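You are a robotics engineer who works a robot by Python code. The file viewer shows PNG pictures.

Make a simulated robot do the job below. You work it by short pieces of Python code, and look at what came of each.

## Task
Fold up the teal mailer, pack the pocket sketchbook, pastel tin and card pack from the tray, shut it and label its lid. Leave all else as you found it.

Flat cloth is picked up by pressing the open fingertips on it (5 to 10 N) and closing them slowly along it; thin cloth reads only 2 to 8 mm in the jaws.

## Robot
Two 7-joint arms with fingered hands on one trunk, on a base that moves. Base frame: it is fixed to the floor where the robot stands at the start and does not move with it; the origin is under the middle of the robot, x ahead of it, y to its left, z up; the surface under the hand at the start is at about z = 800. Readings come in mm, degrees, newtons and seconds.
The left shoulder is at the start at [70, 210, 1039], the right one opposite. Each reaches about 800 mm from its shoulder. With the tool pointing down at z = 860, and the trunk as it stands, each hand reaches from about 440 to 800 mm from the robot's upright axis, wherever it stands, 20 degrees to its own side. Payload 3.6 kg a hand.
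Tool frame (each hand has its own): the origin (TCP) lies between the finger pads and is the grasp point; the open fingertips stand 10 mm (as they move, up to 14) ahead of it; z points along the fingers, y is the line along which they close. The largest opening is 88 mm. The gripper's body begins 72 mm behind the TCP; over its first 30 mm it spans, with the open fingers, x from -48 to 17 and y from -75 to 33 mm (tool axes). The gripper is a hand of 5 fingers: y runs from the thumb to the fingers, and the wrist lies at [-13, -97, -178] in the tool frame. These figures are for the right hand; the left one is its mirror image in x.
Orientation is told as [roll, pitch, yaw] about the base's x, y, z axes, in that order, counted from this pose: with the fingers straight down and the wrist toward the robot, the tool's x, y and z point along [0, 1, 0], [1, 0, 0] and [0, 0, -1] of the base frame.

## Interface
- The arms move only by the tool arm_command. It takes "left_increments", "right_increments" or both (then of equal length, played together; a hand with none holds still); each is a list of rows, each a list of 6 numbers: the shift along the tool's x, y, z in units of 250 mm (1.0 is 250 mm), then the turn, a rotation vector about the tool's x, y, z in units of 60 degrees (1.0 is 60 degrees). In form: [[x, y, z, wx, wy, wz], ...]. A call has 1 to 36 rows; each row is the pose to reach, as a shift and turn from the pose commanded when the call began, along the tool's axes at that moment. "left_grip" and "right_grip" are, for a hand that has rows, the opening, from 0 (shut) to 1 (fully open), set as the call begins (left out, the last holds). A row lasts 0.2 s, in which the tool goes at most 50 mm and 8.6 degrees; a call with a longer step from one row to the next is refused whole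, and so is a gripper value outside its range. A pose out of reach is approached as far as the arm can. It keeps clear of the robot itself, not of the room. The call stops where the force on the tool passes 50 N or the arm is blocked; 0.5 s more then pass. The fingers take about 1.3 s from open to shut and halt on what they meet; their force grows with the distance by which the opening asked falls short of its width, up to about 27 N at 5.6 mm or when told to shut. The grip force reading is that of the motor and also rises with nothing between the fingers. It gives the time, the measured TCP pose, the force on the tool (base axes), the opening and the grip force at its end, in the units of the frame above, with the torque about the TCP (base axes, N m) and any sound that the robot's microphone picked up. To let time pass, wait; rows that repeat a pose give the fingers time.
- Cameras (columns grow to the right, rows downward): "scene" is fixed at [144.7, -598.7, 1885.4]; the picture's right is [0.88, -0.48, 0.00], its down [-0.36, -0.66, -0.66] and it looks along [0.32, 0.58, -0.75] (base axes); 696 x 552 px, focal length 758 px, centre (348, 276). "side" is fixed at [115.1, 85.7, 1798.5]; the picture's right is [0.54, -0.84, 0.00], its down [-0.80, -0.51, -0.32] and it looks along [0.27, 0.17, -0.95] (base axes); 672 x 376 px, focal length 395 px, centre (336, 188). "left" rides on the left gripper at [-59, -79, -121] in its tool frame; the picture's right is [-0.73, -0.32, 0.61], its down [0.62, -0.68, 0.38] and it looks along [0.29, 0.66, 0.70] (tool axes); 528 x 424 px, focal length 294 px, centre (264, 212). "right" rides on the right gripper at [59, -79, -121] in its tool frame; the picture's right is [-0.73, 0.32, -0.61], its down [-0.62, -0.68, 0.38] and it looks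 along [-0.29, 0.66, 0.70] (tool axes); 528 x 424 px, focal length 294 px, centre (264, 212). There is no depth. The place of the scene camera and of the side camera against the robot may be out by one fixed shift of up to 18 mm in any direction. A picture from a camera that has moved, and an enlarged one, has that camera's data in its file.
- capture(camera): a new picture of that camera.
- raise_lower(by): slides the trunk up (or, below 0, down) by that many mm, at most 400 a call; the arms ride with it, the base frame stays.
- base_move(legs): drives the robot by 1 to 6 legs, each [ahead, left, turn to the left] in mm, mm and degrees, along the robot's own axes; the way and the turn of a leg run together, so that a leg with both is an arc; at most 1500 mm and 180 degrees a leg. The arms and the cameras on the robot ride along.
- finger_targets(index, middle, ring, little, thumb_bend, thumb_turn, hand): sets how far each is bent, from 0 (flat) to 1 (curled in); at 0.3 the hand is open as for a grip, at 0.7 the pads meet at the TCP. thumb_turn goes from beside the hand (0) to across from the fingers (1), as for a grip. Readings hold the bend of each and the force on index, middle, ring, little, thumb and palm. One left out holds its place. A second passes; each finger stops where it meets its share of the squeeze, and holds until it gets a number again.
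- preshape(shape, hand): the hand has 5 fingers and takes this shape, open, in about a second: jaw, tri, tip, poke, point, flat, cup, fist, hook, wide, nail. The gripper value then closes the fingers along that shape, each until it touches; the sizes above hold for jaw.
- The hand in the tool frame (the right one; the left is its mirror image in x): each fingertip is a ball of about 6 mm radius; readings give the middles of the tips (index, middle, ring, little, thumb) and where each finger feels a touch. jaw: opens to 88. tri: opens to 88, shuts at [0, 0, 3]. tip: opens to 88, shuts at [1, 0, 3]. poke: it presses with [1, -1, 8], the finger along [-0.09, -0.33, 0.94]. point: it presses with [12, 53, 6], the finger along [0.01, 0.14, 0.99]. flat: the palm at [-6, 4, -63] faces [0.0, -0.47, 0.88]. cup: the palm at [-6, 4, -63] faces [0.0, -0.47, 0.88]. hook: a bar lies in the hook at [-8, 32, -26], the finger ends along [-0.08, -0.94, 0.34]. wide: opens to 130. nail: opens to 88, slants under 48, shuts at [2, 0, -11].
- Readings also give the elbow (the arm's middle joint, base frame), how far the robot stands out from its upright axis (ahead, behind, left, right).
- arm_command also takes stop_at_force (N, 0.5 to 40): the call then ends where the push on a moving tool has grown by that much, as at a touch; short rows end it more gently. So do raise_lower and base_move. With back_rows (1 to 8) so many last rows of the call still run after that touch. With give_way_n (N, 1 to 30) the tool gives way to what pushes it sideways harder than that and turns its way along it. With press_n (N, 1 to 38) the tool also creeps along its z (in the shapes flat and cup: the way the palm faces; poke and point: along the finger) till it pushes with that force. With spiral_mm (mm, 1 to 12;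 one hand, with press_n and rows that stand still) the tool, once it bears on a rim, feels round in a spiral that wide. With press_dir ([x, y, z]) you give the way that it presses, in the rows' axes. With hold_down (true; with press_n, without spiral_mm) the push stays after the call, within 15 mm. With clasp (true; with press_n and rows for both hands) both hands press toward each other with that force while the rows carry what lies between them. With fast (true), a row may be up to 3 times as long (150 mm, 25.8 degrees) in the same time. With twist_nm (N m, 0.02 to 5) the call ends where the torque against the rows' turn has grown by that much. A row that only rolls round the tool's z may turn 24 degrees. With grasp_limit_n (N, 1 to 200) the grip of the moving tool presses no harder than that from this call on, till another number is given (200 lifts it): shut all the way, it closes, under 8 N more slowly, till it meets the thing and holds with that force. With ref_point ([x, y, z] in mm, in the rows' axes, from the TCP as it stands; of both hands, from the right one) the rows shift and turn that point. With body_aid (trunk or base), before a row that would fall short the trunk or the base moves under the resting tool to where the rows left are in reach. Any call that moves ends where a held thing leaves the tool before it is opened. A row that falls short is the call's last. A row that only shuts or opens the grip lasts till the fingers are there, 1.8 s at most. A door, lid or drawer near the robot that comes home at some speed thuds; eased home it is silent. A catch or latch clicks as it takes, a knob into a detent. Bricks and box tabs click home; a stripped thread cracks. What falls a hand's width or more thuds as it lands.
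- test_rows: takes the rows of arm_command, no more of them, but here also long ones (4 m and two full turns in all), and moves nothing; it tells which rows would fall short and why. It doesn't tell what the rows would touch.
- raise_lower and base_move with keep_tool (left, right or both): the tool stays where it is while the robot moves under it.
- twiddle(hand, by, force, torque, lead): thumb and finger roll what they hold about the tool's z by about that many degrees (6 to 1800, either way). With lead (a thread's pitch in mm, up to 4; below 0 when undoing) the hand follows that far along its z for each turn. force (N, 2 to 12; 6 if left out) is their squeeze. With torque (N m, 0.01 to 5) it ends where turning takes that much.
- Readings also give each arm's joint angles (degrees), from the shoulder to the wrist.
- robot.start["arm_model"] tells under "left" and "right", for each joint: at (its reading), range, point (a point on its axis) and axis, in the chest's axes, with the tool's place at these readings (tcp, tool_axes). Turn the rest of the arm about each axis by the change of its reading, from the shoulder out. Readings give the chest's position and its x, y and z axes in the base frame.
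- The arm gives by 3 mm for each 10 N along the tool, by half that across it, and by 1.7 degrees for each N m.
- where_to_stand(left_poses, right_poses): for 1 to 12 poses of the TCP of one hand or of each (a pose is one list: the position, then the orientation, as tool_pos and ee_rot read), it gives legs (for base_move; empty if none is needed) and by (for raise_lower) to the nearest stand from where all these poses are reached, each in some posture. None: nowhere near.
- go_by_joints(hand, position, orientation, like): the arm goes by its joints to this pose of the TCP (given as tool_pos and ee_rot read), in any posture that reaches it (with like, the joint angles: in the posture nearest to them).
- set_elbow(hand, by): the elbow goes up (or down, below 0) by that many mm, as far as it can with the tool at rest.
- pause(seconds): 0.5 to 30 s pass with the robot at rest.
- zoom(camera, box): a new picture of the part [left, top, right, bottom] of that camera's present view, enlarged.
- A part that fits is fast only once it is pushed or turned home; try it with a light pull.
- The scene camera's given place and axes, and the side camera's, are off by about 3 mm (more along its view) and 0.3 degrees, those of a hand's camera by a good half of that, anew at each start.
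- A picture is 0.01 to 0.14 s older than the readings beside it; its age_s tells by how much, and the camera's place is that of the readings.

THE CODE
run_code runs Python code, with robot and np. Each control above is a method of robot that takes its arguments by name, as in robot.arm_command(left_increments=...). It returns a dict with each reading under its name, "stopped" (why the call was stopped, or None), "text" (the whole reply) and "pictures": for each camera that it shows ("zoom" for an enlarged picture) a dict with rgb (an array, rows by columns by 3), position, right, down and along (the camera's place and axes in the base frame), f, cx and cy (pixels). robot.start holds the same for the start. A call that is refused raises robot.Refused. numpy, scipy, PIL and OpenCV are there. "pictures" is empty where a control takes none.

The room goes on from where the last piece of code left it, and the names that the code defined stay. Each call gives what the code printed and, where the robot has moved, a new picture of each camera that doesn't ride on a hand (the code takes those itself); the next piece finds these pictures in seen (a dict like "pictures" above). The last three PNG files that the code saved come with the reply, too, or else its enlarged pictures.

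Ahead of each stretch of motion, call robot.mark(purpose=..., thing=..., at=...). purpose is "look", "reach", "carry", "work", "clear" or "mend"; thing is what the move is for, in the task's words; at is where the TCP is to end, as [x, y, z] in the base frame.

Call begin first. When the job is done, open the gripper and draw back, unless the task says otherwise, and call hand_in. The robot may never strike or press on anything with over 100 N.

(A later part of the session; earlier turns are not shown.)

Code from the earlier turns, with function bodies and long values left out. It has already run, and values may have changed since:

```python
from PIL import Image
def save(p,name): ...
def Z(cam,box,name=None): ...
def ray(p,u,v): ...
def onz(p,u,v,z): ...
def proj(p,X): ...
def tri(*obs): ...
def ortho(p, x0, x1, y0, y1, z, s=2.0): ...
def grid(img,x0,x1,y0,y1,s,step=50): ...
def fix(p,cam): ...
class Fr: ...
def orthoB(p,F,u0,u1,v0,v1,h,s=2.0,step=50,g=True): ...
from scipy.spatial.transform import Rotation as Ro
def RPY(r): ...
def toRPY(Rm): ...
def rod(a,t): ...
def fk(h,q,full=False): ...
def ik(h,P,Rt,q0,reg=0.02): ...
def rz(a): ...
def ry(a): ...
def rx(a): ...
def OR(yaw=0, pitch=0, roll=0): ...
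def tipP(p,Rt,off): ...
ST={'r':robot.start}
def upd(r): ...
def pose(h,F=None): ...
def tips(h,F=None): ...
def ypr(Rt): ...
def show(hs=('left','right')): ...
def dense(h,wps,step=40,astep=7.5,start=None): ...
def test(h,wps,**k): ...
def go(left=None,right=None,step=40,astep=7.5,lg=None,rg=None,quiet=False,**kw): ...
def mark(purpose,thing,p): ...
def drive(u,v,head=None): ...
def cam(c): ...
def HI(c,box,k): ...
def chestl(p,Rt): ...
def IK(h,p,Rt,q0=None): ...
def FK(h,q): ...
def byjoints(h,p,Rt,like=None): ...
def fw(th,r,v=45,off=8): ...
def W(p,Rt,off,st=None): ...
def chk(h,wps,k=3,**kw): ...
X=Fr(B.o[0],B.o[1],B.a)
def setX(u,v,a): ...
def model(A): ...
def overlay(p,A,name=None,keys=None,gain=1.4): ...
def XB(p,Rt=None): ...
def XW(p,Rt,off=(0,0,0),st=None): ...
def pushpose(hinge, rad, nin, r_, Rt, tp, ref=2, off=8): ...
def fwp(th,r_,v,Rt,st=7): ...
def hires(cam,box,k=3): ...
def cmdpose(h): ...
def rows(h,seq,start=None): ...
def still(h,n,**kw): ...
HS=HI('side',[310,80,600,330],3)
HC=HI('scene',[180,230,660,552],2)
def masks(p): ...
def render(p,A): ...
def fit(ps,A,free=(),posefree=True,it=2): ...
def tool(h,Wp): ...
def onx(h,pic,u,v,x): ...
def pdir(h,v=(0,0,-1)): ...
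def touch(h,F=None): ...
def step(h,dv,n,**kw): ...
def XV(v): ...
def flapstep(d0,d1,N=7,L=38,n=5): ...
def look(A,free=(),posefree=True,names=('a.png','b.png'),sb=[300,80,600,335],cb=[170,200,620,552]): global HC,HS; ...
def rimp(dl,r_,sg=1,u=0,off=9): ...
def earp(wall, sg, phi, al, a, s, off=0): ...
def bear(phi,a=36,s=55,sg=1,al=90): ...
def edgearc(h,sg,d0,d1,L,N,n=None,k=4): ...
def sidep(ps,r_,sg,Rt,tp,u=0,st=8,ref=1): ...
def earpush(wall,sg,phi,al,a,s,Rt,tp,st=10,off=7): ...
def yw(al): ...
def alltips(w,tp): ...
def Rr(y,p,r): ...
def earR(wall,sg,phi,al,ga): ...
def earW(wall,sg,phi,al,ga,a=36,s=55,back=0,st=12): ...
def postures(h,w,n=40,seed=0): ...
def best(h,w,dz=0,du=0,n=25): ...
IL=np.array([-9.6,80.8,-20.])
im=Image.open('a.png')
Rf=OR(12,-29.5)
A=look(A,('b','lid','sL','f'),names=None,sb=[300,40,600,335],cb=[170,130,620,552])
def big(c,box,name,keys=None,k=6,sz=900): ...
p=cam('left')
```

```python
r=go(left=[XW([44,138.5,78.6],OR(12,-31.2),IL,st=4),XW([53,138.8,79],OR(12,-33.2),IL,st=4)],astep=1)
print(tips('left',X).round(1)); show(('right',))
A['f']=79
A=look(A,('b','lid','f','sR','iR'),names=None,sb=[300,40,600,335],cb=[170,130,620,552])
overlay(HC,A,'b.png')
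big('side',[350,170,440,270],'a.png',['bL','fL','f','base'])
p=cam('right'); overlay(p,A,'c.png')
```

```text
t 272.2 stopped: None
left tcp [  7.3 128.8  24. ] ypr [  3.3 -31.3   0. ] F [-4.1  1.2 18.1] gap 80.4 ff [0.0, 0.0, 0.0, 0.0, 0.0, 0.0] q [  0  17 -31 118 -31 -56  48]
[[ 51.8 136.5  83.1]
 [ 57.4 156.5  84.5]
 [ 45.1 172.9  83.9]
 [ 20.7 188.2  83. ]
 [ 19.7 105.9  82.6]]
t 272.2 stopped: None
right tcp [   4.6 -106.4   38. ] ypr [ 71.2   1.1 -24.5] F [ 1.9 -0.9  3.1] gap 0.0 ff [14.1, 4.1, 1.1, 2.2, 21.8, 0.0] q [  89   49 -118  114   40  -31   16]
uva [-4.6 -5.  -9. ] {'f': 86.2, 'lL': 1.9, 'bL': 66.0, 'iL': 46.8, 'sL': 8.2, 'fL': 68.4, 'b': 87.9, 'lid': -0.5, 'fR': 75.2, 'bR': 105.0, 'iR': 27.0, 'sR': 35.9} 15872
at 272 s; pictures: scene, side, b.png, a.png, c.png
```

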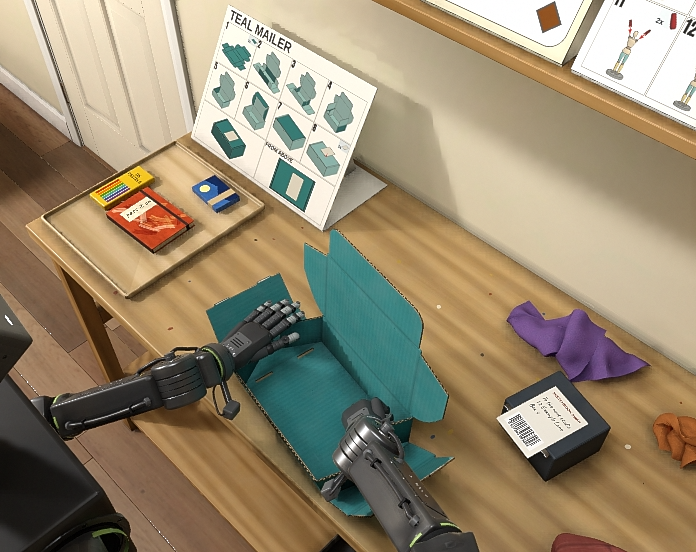

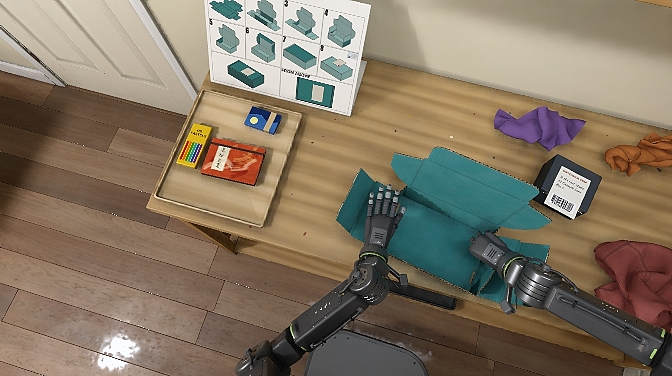

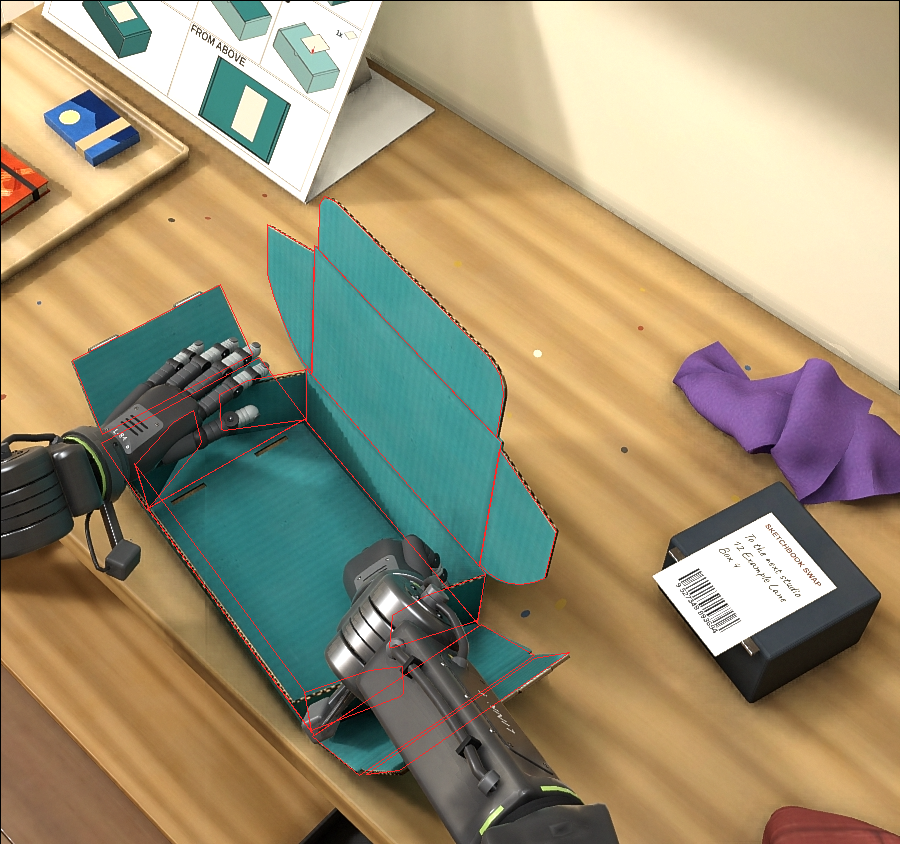

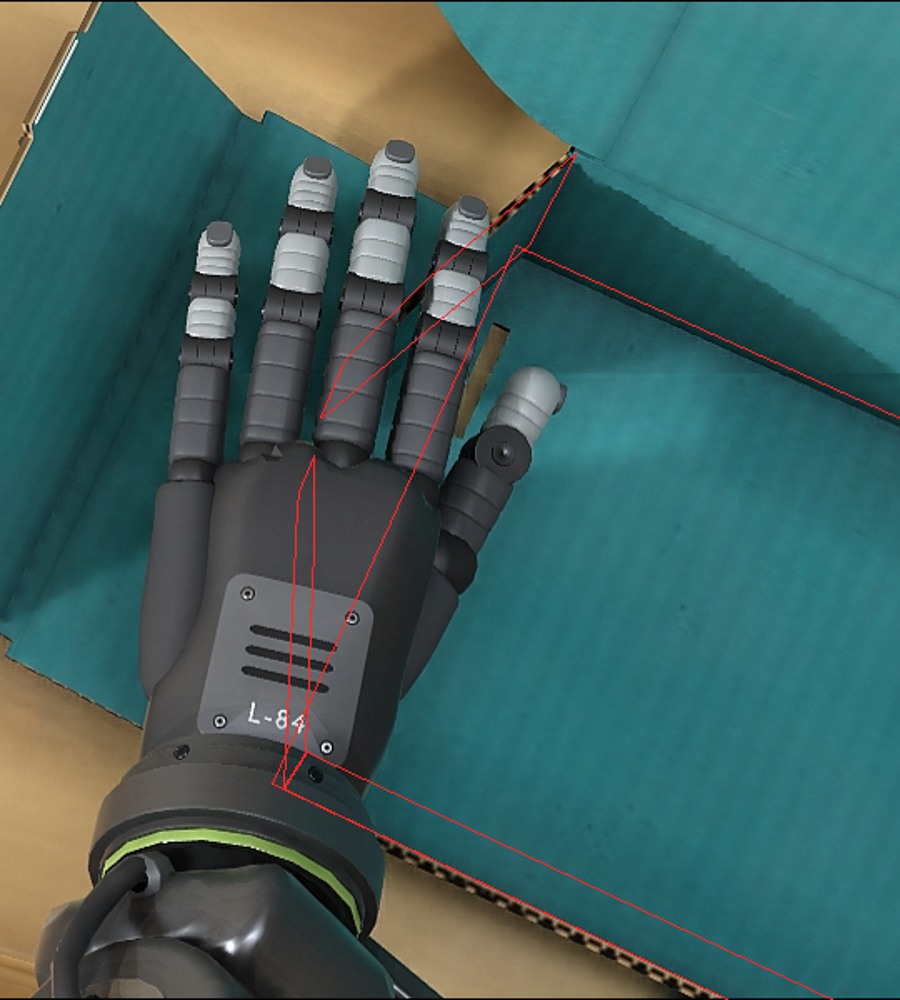

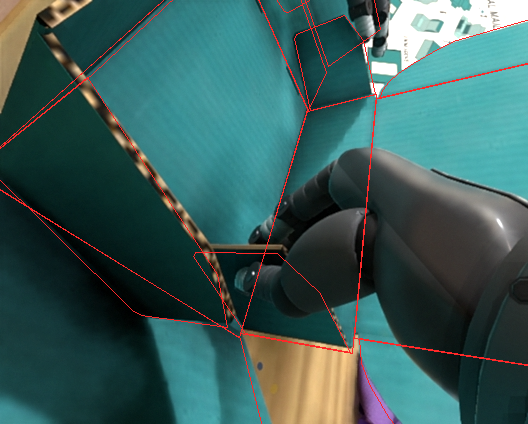

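```python
def rot(h,axisX,deg,ptX,n=3,shift=(0,0,0),**kw):
    p,Rt=pose(h,X); ax=Rt.T@np.array(axisX,float); ref=Rt.T@(np.array(ptX,float)-p); sh=Rt.T@np.array(shift,float)
    rw=[np.r_[sh/250*(i+1)/n,ax*deg/60*(i+1)/n].tolist() for i in range(n)]
    r=upd(robot.arm_command(**{h+'_increments':rw},ref_point=ref.tolist(),**kw)); show((h,)); return r
print(ST['r']['left_wrist_torque'])
mark('work','mailer left ears',pose('left')[0])
rot('left',pose('left',X)[1][:,0],3.5,[-84,118,77])
print(tips('left',X).round(1),touch('left'),ST['r']['left_wrist_torque']); show(('right',))
A=look(A,('b','lid','f','sR','iR','sL'),names=None,sb=[300,40,600,335],cb=[170,130,620,552])
big('side',[350,170,440,270],'a.png',['bL','fL','f','base'])
p=cam('right'); overlay(p,A,'c.png'); Z('right',[270,0,400,110],'b.png')
```

```text
[-0.5, 1.33, -0.11]
t 273.5 stopped: None
left tcp [  4.3 130.9  18.8] ypr [  3.4 -28.3   0.1] F [-3.5  1.5 18.7] gap 80.4 ff [0.6, 0.1, 0.0, 0.0, 0.0, 0.0] q [  1  16 -31 118 -28 -59  46]
[[ 49.7 139.2  76.6]
 [ 55.1 159.5  75.7]
 [ 42.6 175.8  75.5]
 [ 17.9 190.7  75.8]
 [ 18.1 108.4  76.2]] [[48.9, 137.0, 71.3], None, None, None, None] [-0.41, 1.07, -0.11]
t 273.5 stopped: None
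right tcp [   4.4 -106.3   37.8] ypr [ 71.2   1.1 -24.4] F [ 1.3 -0.2  1.4] gap 0.0 ff [14.3, 4.0, 1.2, 2.5, 21.9, 0.1] q [  89   49 -118  114   40  -31   16]
uva [-4.8 -5.  -9. ] {'f': 91.3, 'lL': 1.9, 'bL': 66.0, 'iL': 46.8, 'sL': 8.7, 'fL': 68.4, 'b': 88.0, 'lid': -0.6, 'fR': 75.2, 'bR': 105.0, 'iR': 28.0, 'sR': 34.8} 15997
at 273 s; pictures: scene, side, a.png, c.png, b.png
```

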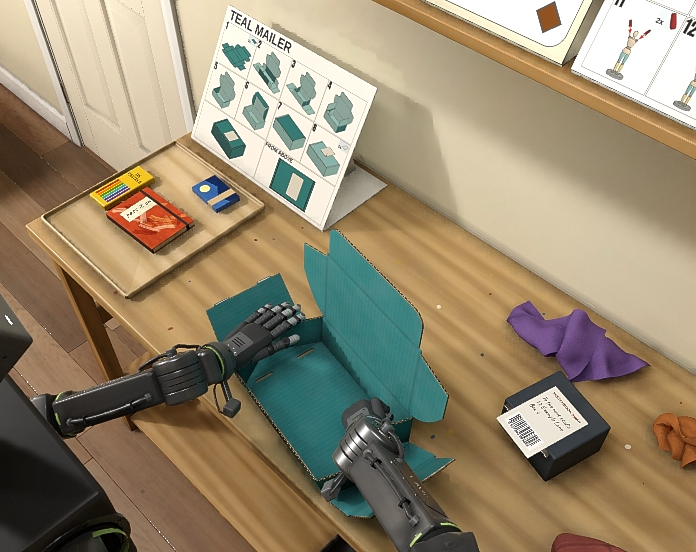

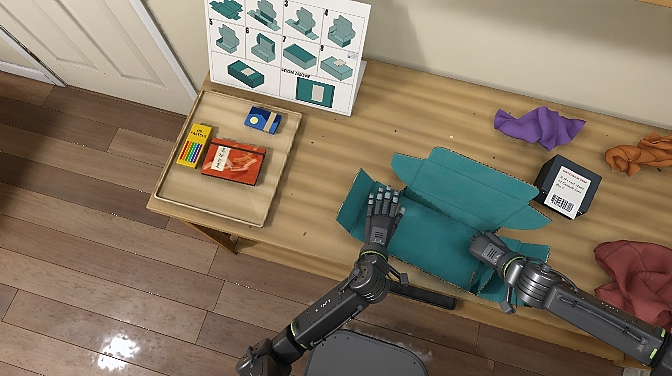

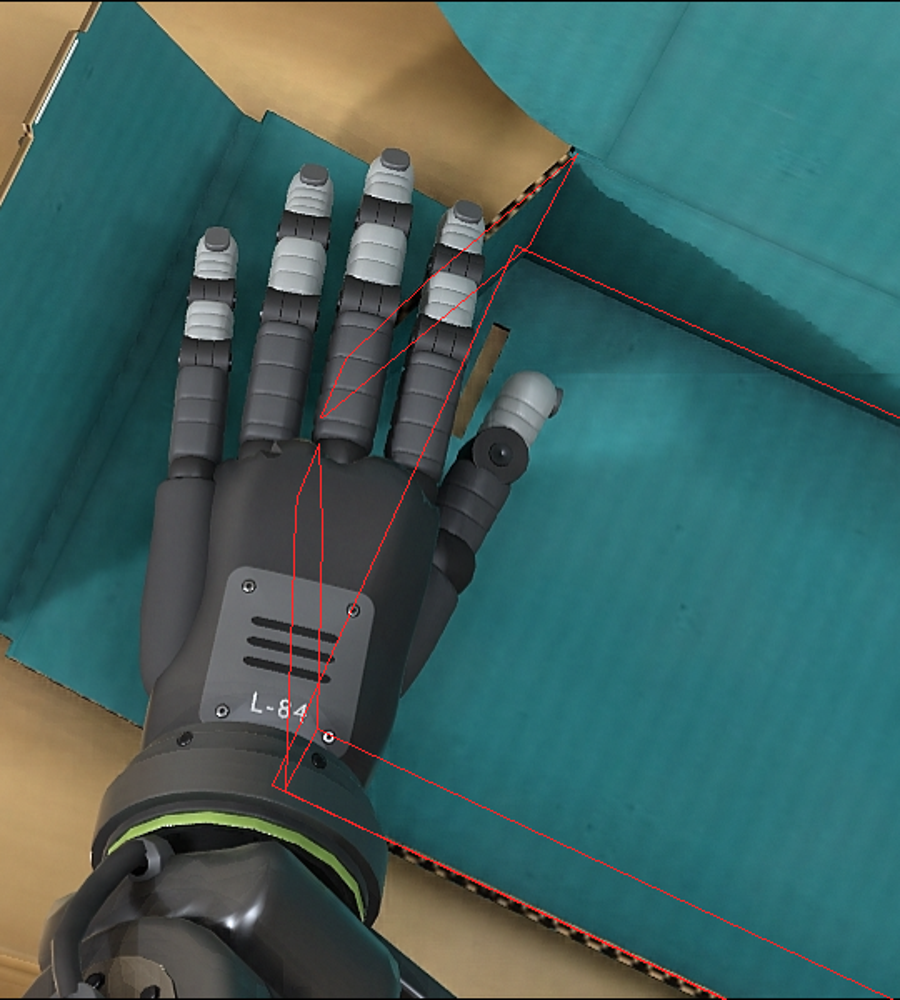

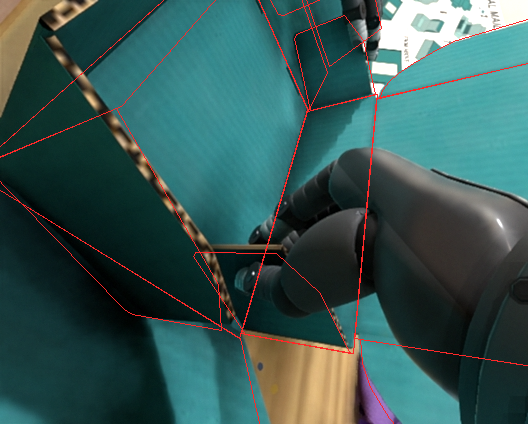

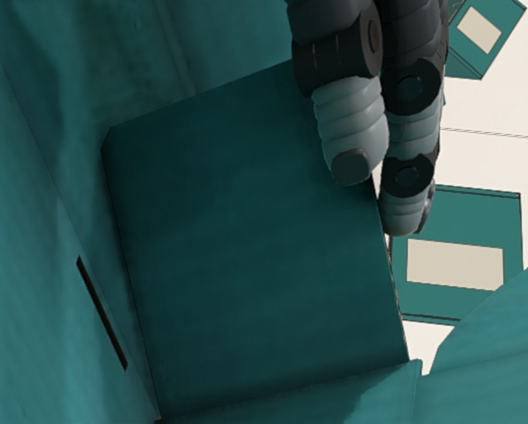

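```python
A['f']=86
rot('left',pose('left',X)[1][:,0],2.5,[-84,118,77],shift=(2.5,-1,0))
pL,RL=pose('left',X); print(((tips('left',X)-pL)@RL).round(1))
print(tips('left',X).round(1),touch('left'),ST['r']['left_wrist_torque']); show(('right',))
big('side',[350,170,440,270],'a.png',['bL','fL','f','base'])
p=cam('right'); overlay(p,A,'c.png'); Z('right',[270,0,400,110],'b.png')
```

```text
t 274.8 stopped: None
left tcp [  4.  129.1  16.3] ypr [  3.5 -26.2  -0.4] F [-3.8  4.1 18.1] gap 0.3 ff [3.3, 0.0, 0.0, 0.1, 0.0, 0.0] q [  2  16 -31 118 -25 -61  44]
[[ -9.4  83.1 -22.7]
 [  8.8  89.7 -16.3]
 [ 27.4  81.9 -20.3]
 [ 47.3  63.6 -30.4]
 [-33.1  48.4 -39.2]]
[[ 52.6 138.8  73.4]
 [ 57.3 158.5  70.5]
 [ 44.8 174.8  70.5]
 [ 20.1 189.7  71.4]
 [ 20.2 107.5  73. ]] [[47.6, 135.6, 72.0], None, None, None, None] [-0.46, 0.79, -0.16]
t 274.8 stopped: None
right tcp [   4.6 -106.1   37.9] ypr [ 71.2   1.1 -24.5] F [ 2.2 -0.3  1.8] gap 0.0 ff [14.0, 4.3, 1.1, 1.8, 21.1, 0.0] q [  89   49 -118  114   40  -31   16]
at 275 s; pictures: scene, side, a.png, c.png, b.png
```

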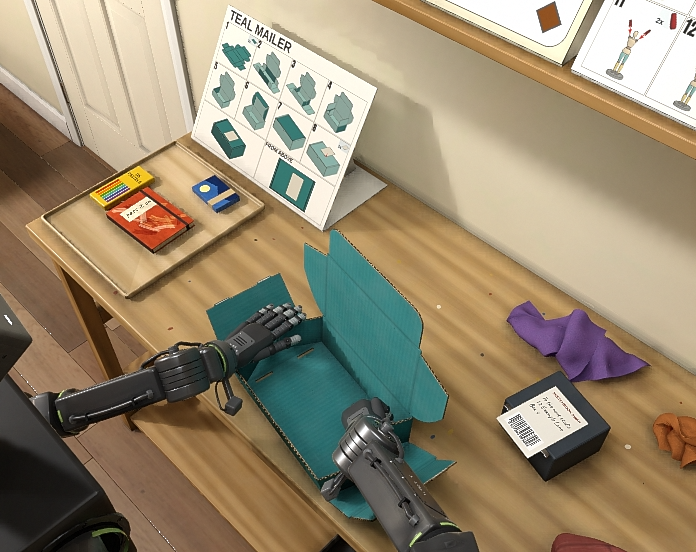

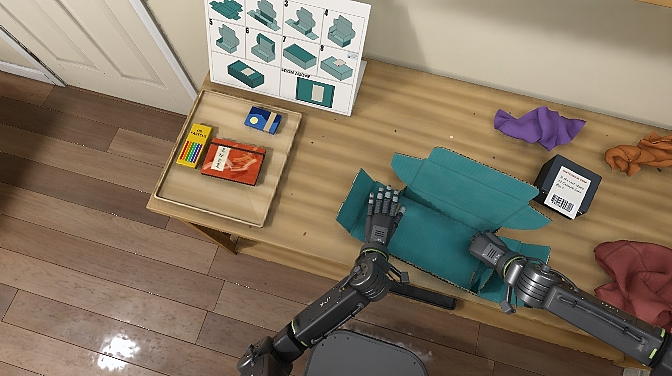

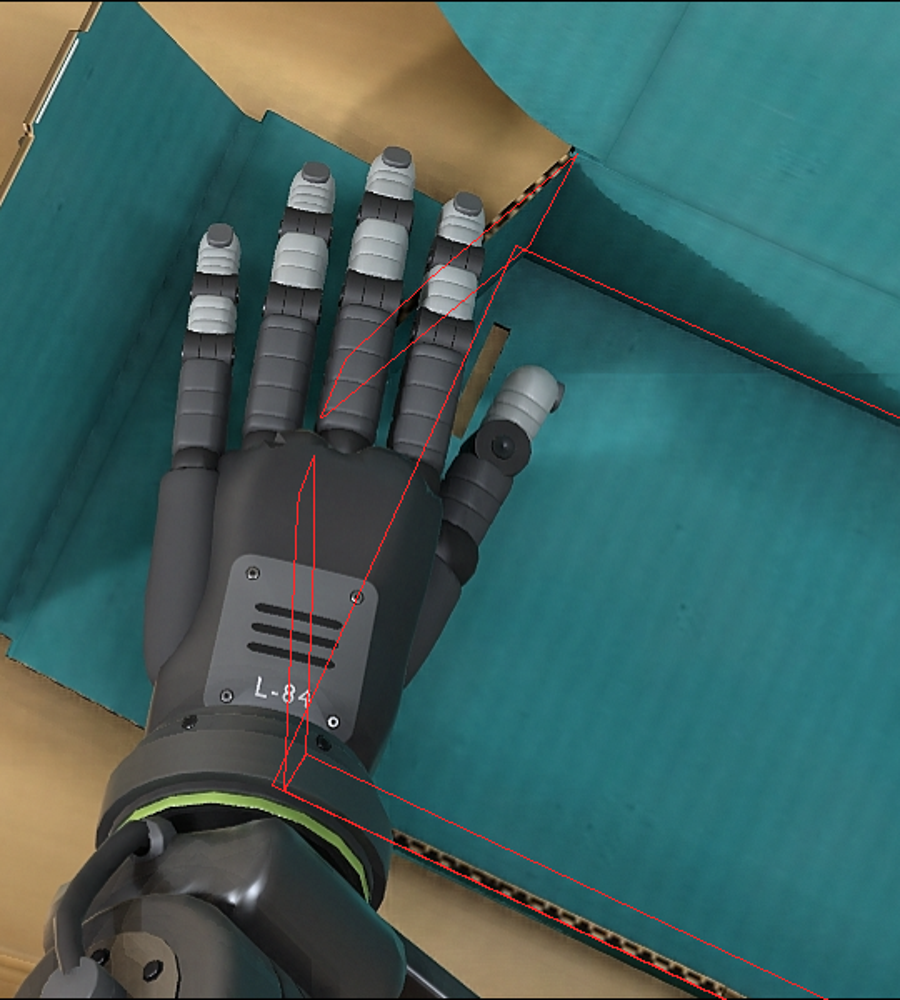

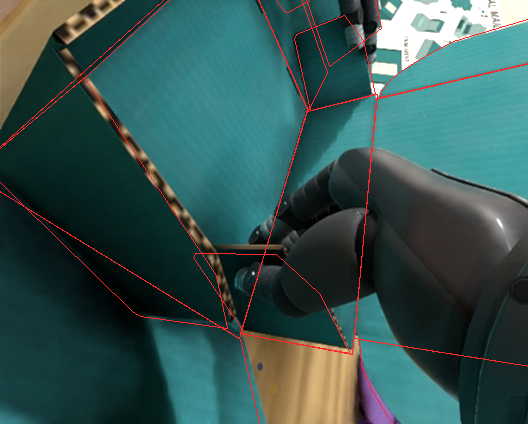

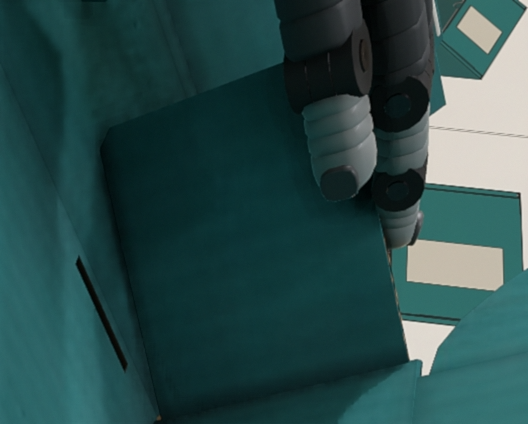

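```python
still('left',2,press_n=21,hold_down=True,press_dir=pdir('left'))
print(tips('left',X).round(1),touch('left'))
def rollW(sg,f,pitch,half,u=-10,st=10):
    # f: (|v|,z) of the fingertip centres; half: half distance between tip centres
    Rt=OR(-90*sg,pitch); return XW([u,sg*f[0],f[1]],Rt,(0,half,3),st=st)
hf=32.5
pR,RR=pose('right',X)
wo=[XB(pR+[-8,0,58],RR)+(25,),XB([0,-150,150],ry(-10)@OR(82,-10))+(45,),rollW(-1,(222,160),-25,hf,st=45),rollW(-1,(246,128),-28,hf,st=35),rollW(-1,(238,100),-28,hf,st=25)]
w1=[rollW(-1,(205,100),-28,hf,st=14),rollW(-1,(165,98),-28,hf,st=14),rollW(-1,(130,96),-28,hf,st=12)]
w2=[rollW(-1,(100,95),-28,hf,st=10),rollW(-1,(77,91),-28,hf,st=10)]
test('right',wo); test('right',wo+w1+w2); chk('right',wo+w1+w2)
```

```text
t 275.3 stopped: None
left tcp [  4.3 129.1  16.4] ypr [  3.5 -26.3  -0.5] F [-3.   2.5 20.2] gap 0.3 ff [4.5, 0.0, 0.1, 0.0, 0.0, 0.1] q [  2  16 -31 118 -25 -61  44]
[[ 52.3 137.4  71.4]
 [ 57.5 158.4  70.7]
 [ 45.  174.7  70.7]
 [ 20.3 189.7  71.5]
 [ 20.3 107.5  73.2]] [[43.0, 133.7, 70.0], None, None, None, None]
right 13 every row is in reach
right fingertips at the last pose, as now bent (base frame): [[437.0, -283.0, 886.0], [452.0, -282.0, 885.0], [465.0, -282.0, 888.0], [479.0, -287.0, 896.0], [443.0, -291.0, 882.0]]
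right 29 every row is in reach
right fingertips at the last pose, as now bent (base frame): [[418.0, -123.0, 878.0], [433.0, -122.0, 876.0], [447.0, -122.0, 879.0], [460.0, -127.0, 888.0], [424.0, -131.0, 873.0]]
[   2. -106.   57.] [  89.   50. -115.  116.   44.  -33.   12.] 0.0
[ -12. -121.  114.] [  95.   58. -111.  120.   68.  -32.   -6.] 0.0
[ -37. -186.  150.] [ 82.  74. -92. 113. 124. -40. -61.] 0.0
[ -56. -265.  132.] [ 68.  79. -84.  96. 152. -59. -92.] 0.0
[ -57. -268.   87.] [  56.   76.  -78.   91.  154.  -59. -100.] 0.0
[ -51. -236.   87.] [ 52.  73. -72.  95. 149. -55. -95.] 0.0
[ -45. -196.   85.] [ 49.  69. -68.  98. 143. -51. -89.] 0.0
[ -40. -162.   83.] [ 48.  65. -66.  99. 138. -47. -83.] 0.0
[ -36. -139.   83.] [ 47.  62. -65. 100. 133. -46. -78.] 0.0
[ -33. -117.   80.] [ 47.  59. -64. 101. 129. -44. -74.] 0.0
at 275 s; pictures: scene, side
```

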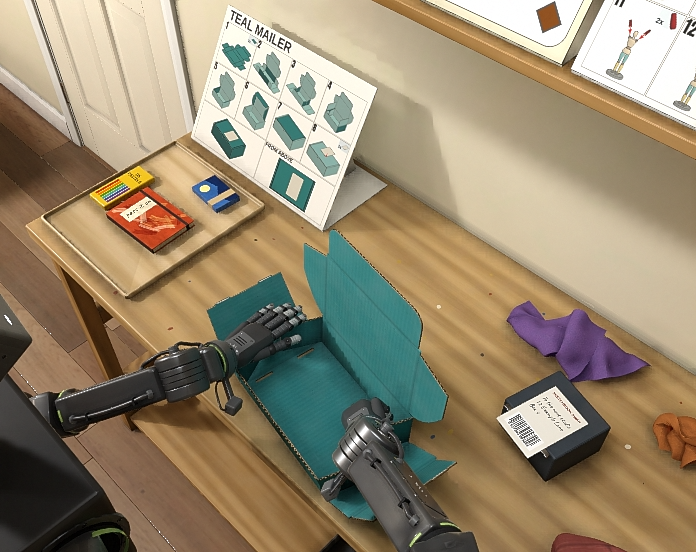

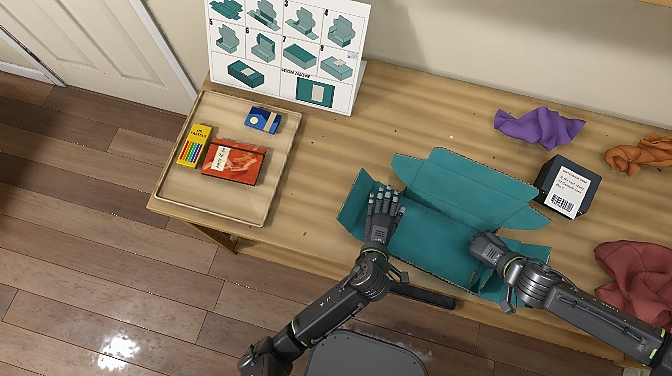

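```python
mark('clear','mailer right back ear',wo[0][0])
still('right',2,right_grip=0.45)
show(('left',)); print(tips('left',X).round(1),touch('left'))
A=look(A,('b','lid','sR','iR'),names=None,sb=[300,40,600,335],cb=[170,130,620,552])
big('side',[350,170,440,270],'a.png',['bL','fL','f','base'])
p=cam('right'); overlay(p,A,'c.png'); Z('right',[270,0,400,110],'b.png')
```

```text
t 277.4 stopped: None
right tcp [   4.3 -106.1   37.8] ypr [ 71.2   1.  -24.5] F [ 0.7 -1.3  0.3] gap 40.2 ff [0.1, 0.0, 0.1, 0.1, 0.3, 0.0] q [  89   49 -118  114   39  -31   16]
t 277.4 stopped: None
left tcp [  4.1 129.   16.3] ypr [  3.5 -26.3  -0.5] F [-4.2  1.8 20.2] gap 0.3 ff [0.5, 0.0, 0.0, 0.1, 0.0, 0.1] q [  2  16 -31 118 -25 -61  44]
[[ 49.3 138.3  62.9]
 [ 57.3 158.4  70.6]
 [ 44.8 174.7  70.6]
 [ 20.1 189.7  71.4]
 [ 20.1 107.4  73.1]] [[16.4, 125.1, 71.1], None, None, None, None]
uva [ -3.  -10.1  -8.3] {'f': 86.0, 'lL': 1.9, 'bL': 66.0, 'iL': 46.8, 'sL': 8.7, 'fL': 68.4, 'b': 50.4, 'lid': -21.6, 'fR': 75.2, 'bR': 105.0, 'iR': 54.3, 'sR': 19.3} 25115
at 278 s; pictures: scene, side, a.png, c.png, b.png
```

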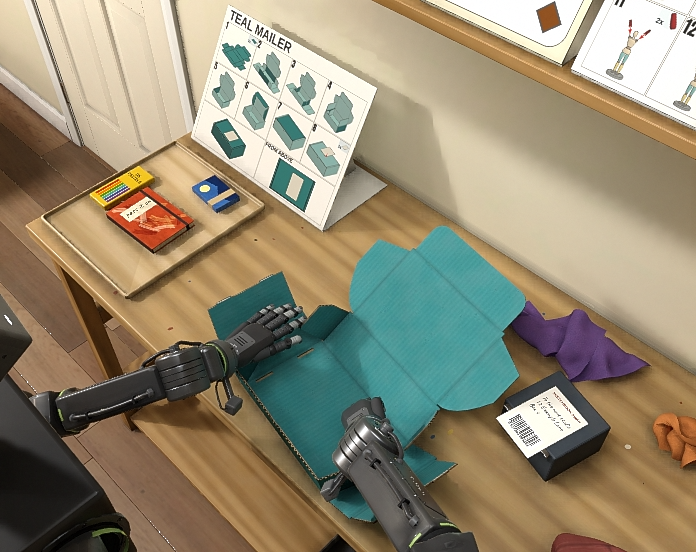

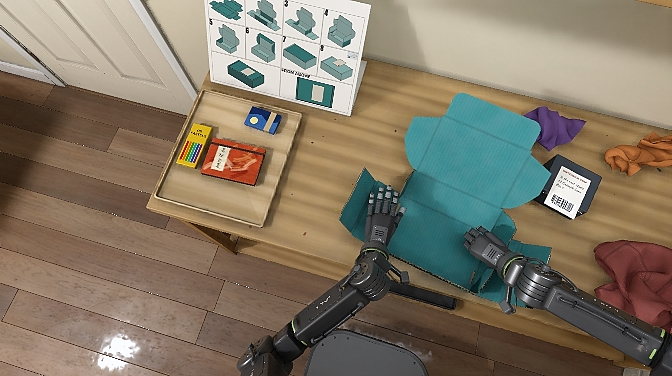

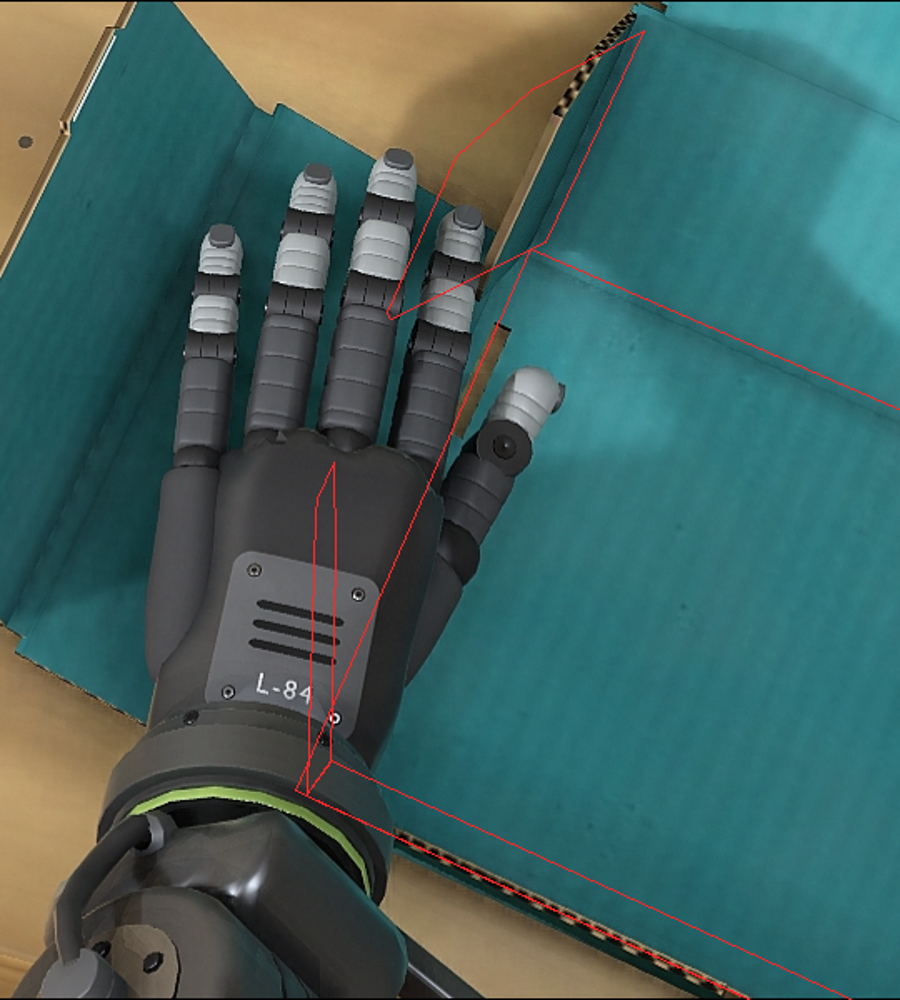

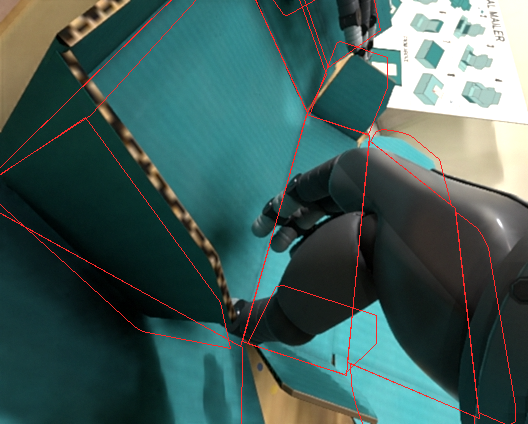

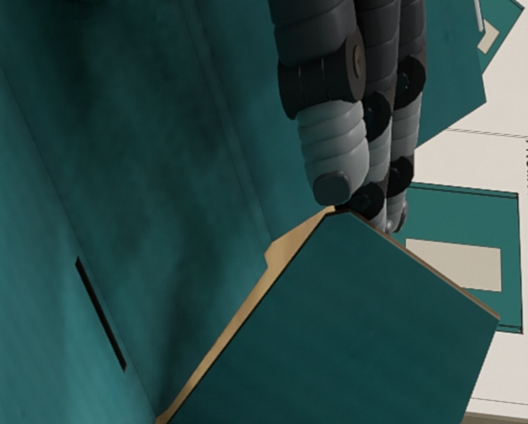

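```python
setX(-4.8,-5,-9.0); A.update(b=24,lid=-2,bL=88,bR=67,sR=34,iR=27,sL=20,iL=47,f=88,fR=84)
A=look(A,('b','lid','sR','iR','sL','iL','bR'),names=None,sb=[300,40,600,335],cb=[170,130,620,552])
overlay(HC,A,'a.png'); overlay(HS,A,'b.png')
print(tips('left',X).round(1)); print(ST['r']['left_wrist_torque'],ST['r']['left_wrist_force'])
pL,RL=pose('left',X); F=X.R.T@np.array(ST['r']['left_wrist_force']); T=X.R.T@np.array(ST['r']['left_wrist_torque'])*1000
r0=np.cross(F,T)/(F@F); t=(77-pL[2]-r0[2])/F[2]; print('contact',(pL+r0+t*F).round(1),F.round(1))
```

```text
uva [-6.4 -5.  -8.9] {'f': 88.0, 'lL': 1.9, 'bL': 88.0, 'iL': 46.6, 'sL': 16.1, 'fL': 68.4, 'b': 33.2, 'lid': 2.2, 'fR': 84.0, 'bR': 68.0, 'iR': 26.0, 'sR': 32.9} 16362
[[ 51.2 138.5  62.9]
 [ 59.2 158.5  70.6]
 [ 46.7 174.8  70.6]
 [ 22.1 189.9  71.4]
 [ 21.9 107.6  73.1]]
[-0.49, 1.22, -0.22] [-4.5, 0.6, 20.2]
contact [-86.6 119.7  77. ] [-4.4  1.1 20.2]
at 278 s; pictures: a.png, b.png
```

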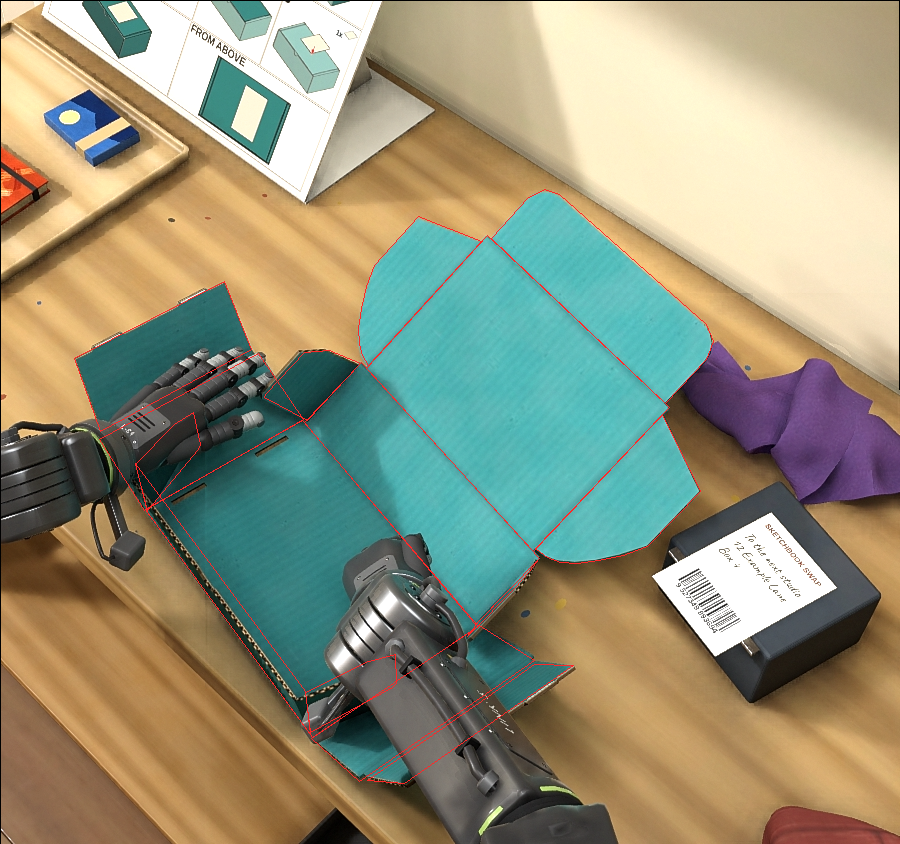

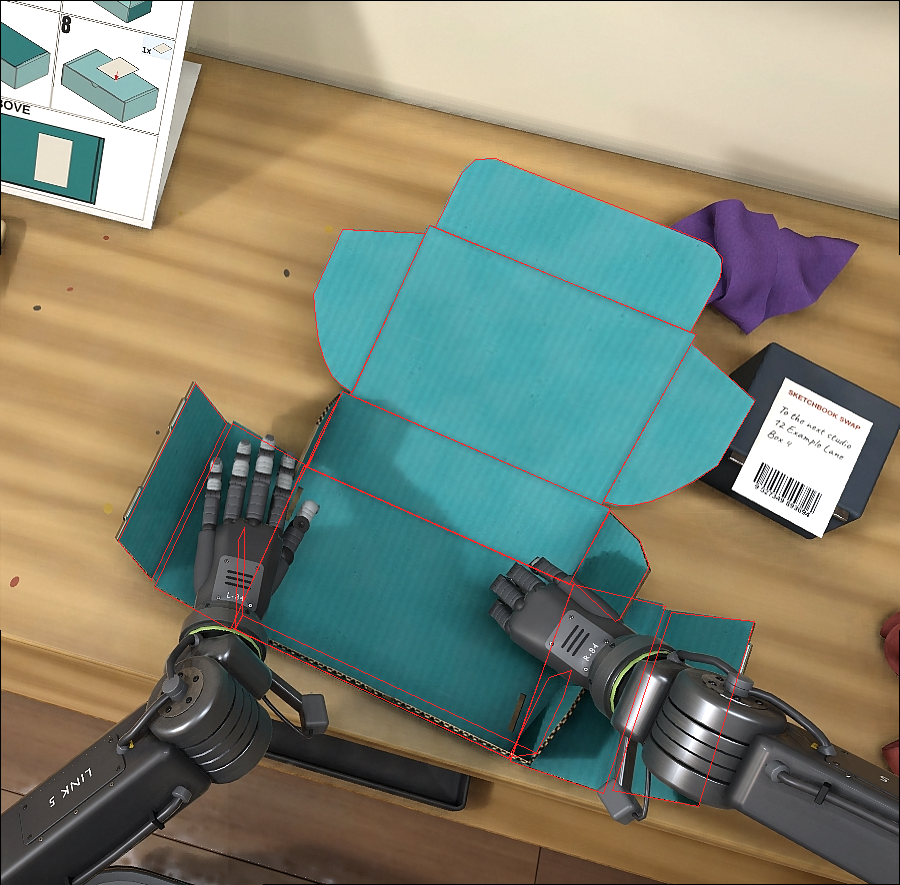

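```python
mark('mend','mailer back wall',pose('left')[0])
pL,RL=pose('left',X); Rn=OR(8,-36.5); rv=Ro.from_matrix(Rn@RL.T).as_rotvec(); ang=np.degrees(np.linalg.norm(rv))
rot('left',rv/np.linalg.norm(rv),ang,[-86.6,119.7,77],n=5,press_n=20,press_dir=pdir('left'),hold_down=True)
print(tips('left',X).round(1),touch('left'))
pR,RR=pose('right',X)
w=[XB(pR+[-4,0,55],RR)+(28,),XB([62,-122,125],ry(2)@OR(85,0))+(35,),earW(1,-1,33,90,48,back=45,st=30),earW(1,-1,33,90,48,st=22)]
test('right',w)
go(right=w[:2],rg=0.45); go(right=w[2:],rg=0.8)
show(('left',)); print(tips('left',X).round(1),touch('left'))
A['bL']=66
A=look(A,('b','lid','bR'),names=None,sb=[300,40,600,335],cb=[170,130,620,552])
overlay(HC,A,'a.png'); overlay(HS,A,'b.png'); p=cam('right'); overlay(p,A,'c.png')
```

```text
t 279.8 stopped: None
left tcp [ 11.7 122.6  27.9] ypr [ -1.7 -33.9   0.3] F [-5.8  4.3 28.2] gap 80.3 ff [0.0, 0.0, 0.0, 0.0, 0.0, 0.0] q [  1  19 -32 117 -29 -51  47]
[[ 54.1 125.8  89. ]
 [ 61.9 145.7  91.5]
 [ 50.9 163.1  90.5]
 [ 27.7 180.1  88.8]
 [ 20.6  98.2  87.3]] []
right 11 every row is in reach
right fingertips at the last pose, as now bent (base frame): [[506.0, -105.0, 865.0], [520.0, -105.0, 863.0], [533.0, -102.0, 864.0], [548.0, -98.0, 872.0], [517.0, -157.0, 866.0]]
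t 281.6 stopped: None
right tcp [  35.8 -137.   125.6] ypr [76.2  0.4  2.3] F [-0.5  0.1 -0.1] gap 39.3 ff [0.0, 0.0, 0.0, 0.0, 0.1, 0.0] q [  97   47 -110   90  124  -48  -48]
t 283.1 stopped: None
right tcp [  54.1 -137.    66.9] ypr [81.2 -0.2  8.8] F [-0.4 -0.8  0.4] gap 69.4 ff [0.0, 0.0, 0.0, 0.0, 0.0, 0.0] q [  86   39 -105   71  132  -58  -64]
t 283.1 stopped: None
left tcp [ 11.9 123.2  28.8] ypr [ -1.6 -35.1   0.4] F [-3.9  3.  19.6] gap 80.3 ff [0.0, 0.1, 0.0, 0.0, 0.0, 0.0] q [  0  18 -32 117 -31 -50  48]
[[ 53.1 126.   92.3]
 [ 60.6 146.3  93.8]
 [ 49.5 163.6  92.7]
 [ 26.3 180.6  90.5]
 [ 19.5  98.6  88.5]] []
uva [-6.6 -6.3 -8.9] {'f': 88.0, 'lL': 1.9, 'bL': 66.0, 'iL': 46.6, 'sL': 16.1, 'fL': 68.4, 'b': 31.9, 'lid': 3.8, 'fR': 84.0, 'bR': 68.3, 'iR': 26.0, 'sR': 32.9} 18700
at 283 s; pictures: scene, side, a.png, b.png, c.png
```

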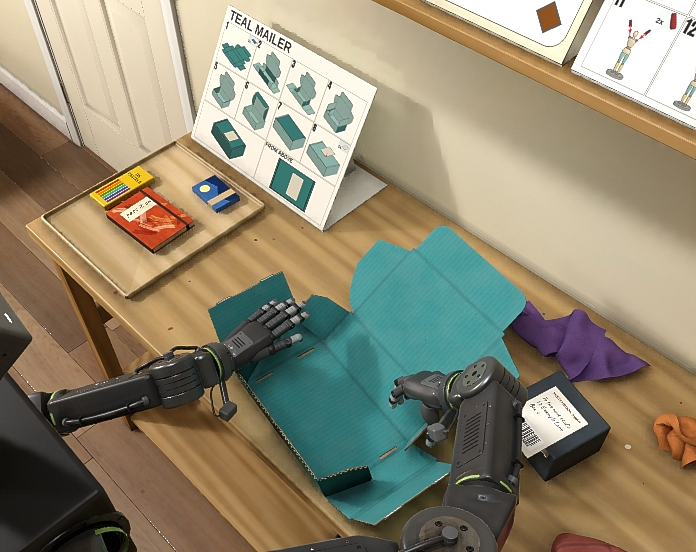

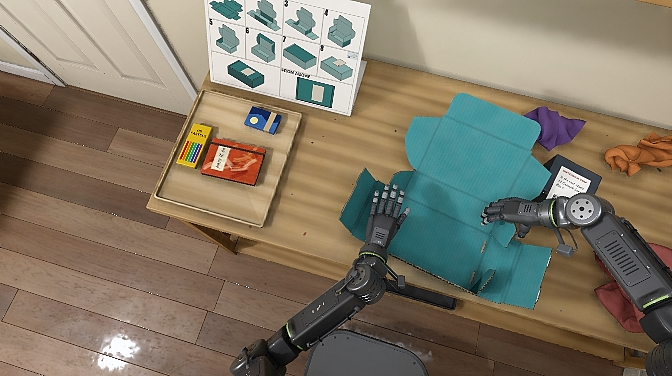

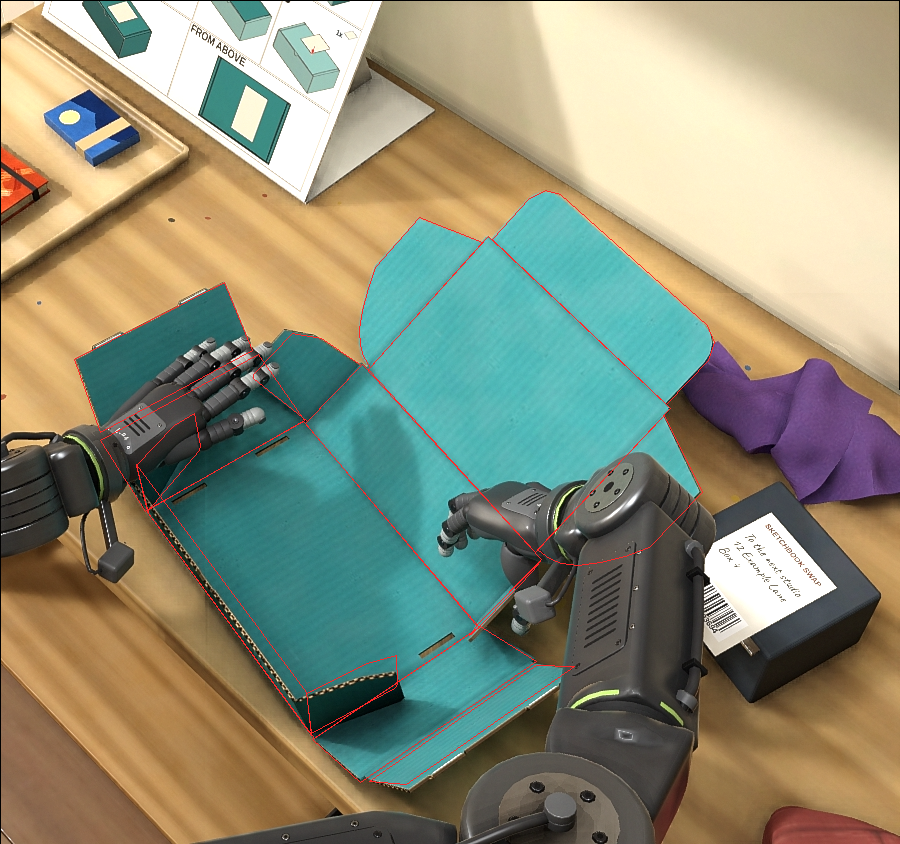

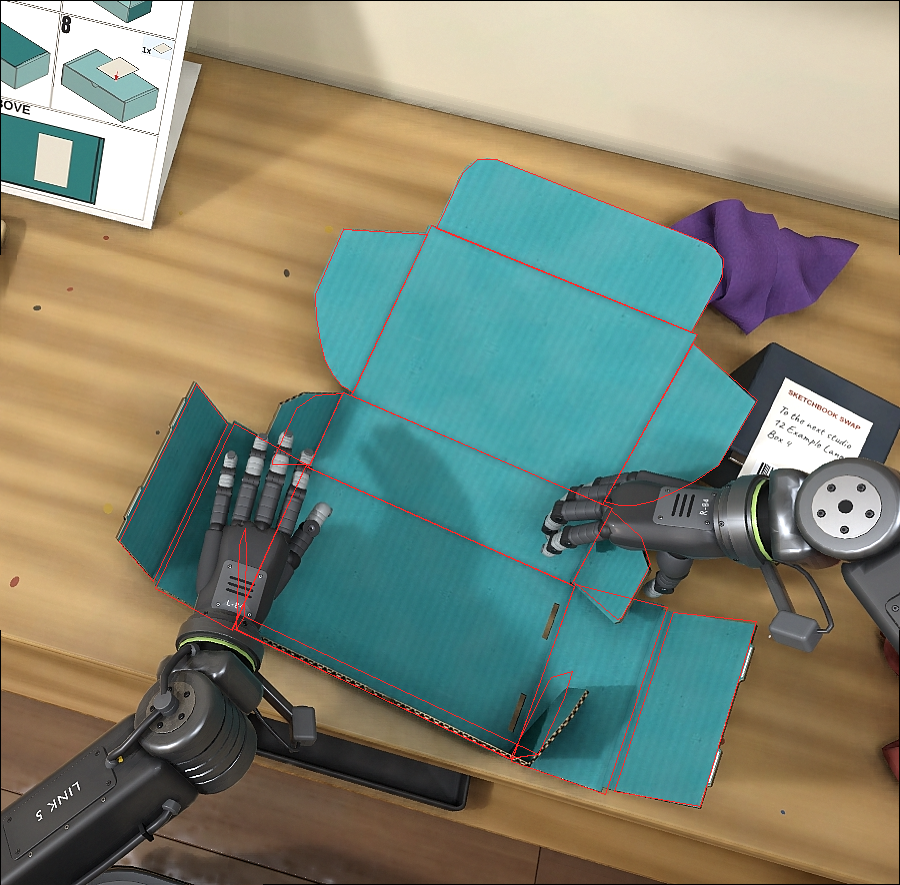

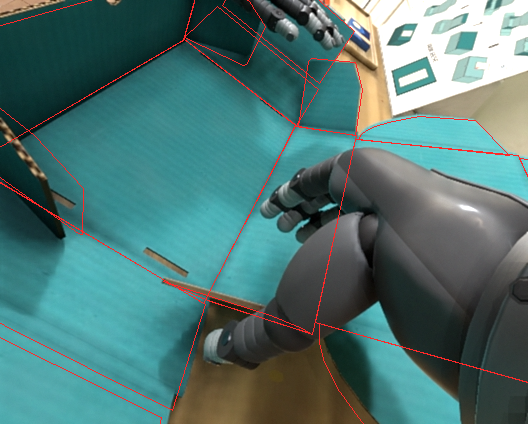

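```python
pr=cam('right')
for nm,obs in [('tipcorner',[(HC,397,672),(HS,587,690)]),('bottom tip',[(HC,403,700),(pr,65,237)]),('wall top',[(HC,303,698),(HS,528,763)]),('rim front',[(HC,362,780),(HS,605,793)]),('inner tip',[(HC,405,791),(HS,700,807)])]:
    p,e=tri(*obs); print(nm,X.l(p).round(1),np.round(e,1))
A['fR']=70;A['sR']=22;A['iR']=36
A=look(A,('f','sR','iR','fR','bL'),posefree=False,names=None,sb=[300,40,600,335],cb=[170,130,620,552])
big('side',[460,220,570,320],'a.png',['fR','f','base','sR','iR']); big('scene',[300,440,470,552],'b.png',['fR','f','base','sR','iR'],k=5)
overlay(pr,A,'c.png')
```

```text
tipcorner [ -17.1 -141.7   66.7] [0.5 0.5]
bottom tip [  -9.9 -139.3   15.1] [3. 3.]
wall top [ -86.8 -118.8   66.9] [2.8 2.8]
rim front [ -80.1 -185.7   44.9] [0.5 0.5]
inner tip [ -74.5 -229.3  105.4] [1.3 1.3]
uva [-6.6 -6.3 -8.9] {'f': 98.8, 'lL': 1.9, 'bL': 56.0, 'iL': 46.6, 'sL': 16.1, 'fL': 68.4, 'b': 31.9, 'lid': 3.8, 'fR': 72.3, 'bR': 68.3, 'iR': 25.0, 'sR': 32.5} 17622
at 283 s; pictures: a.png, b.png, c.png
```

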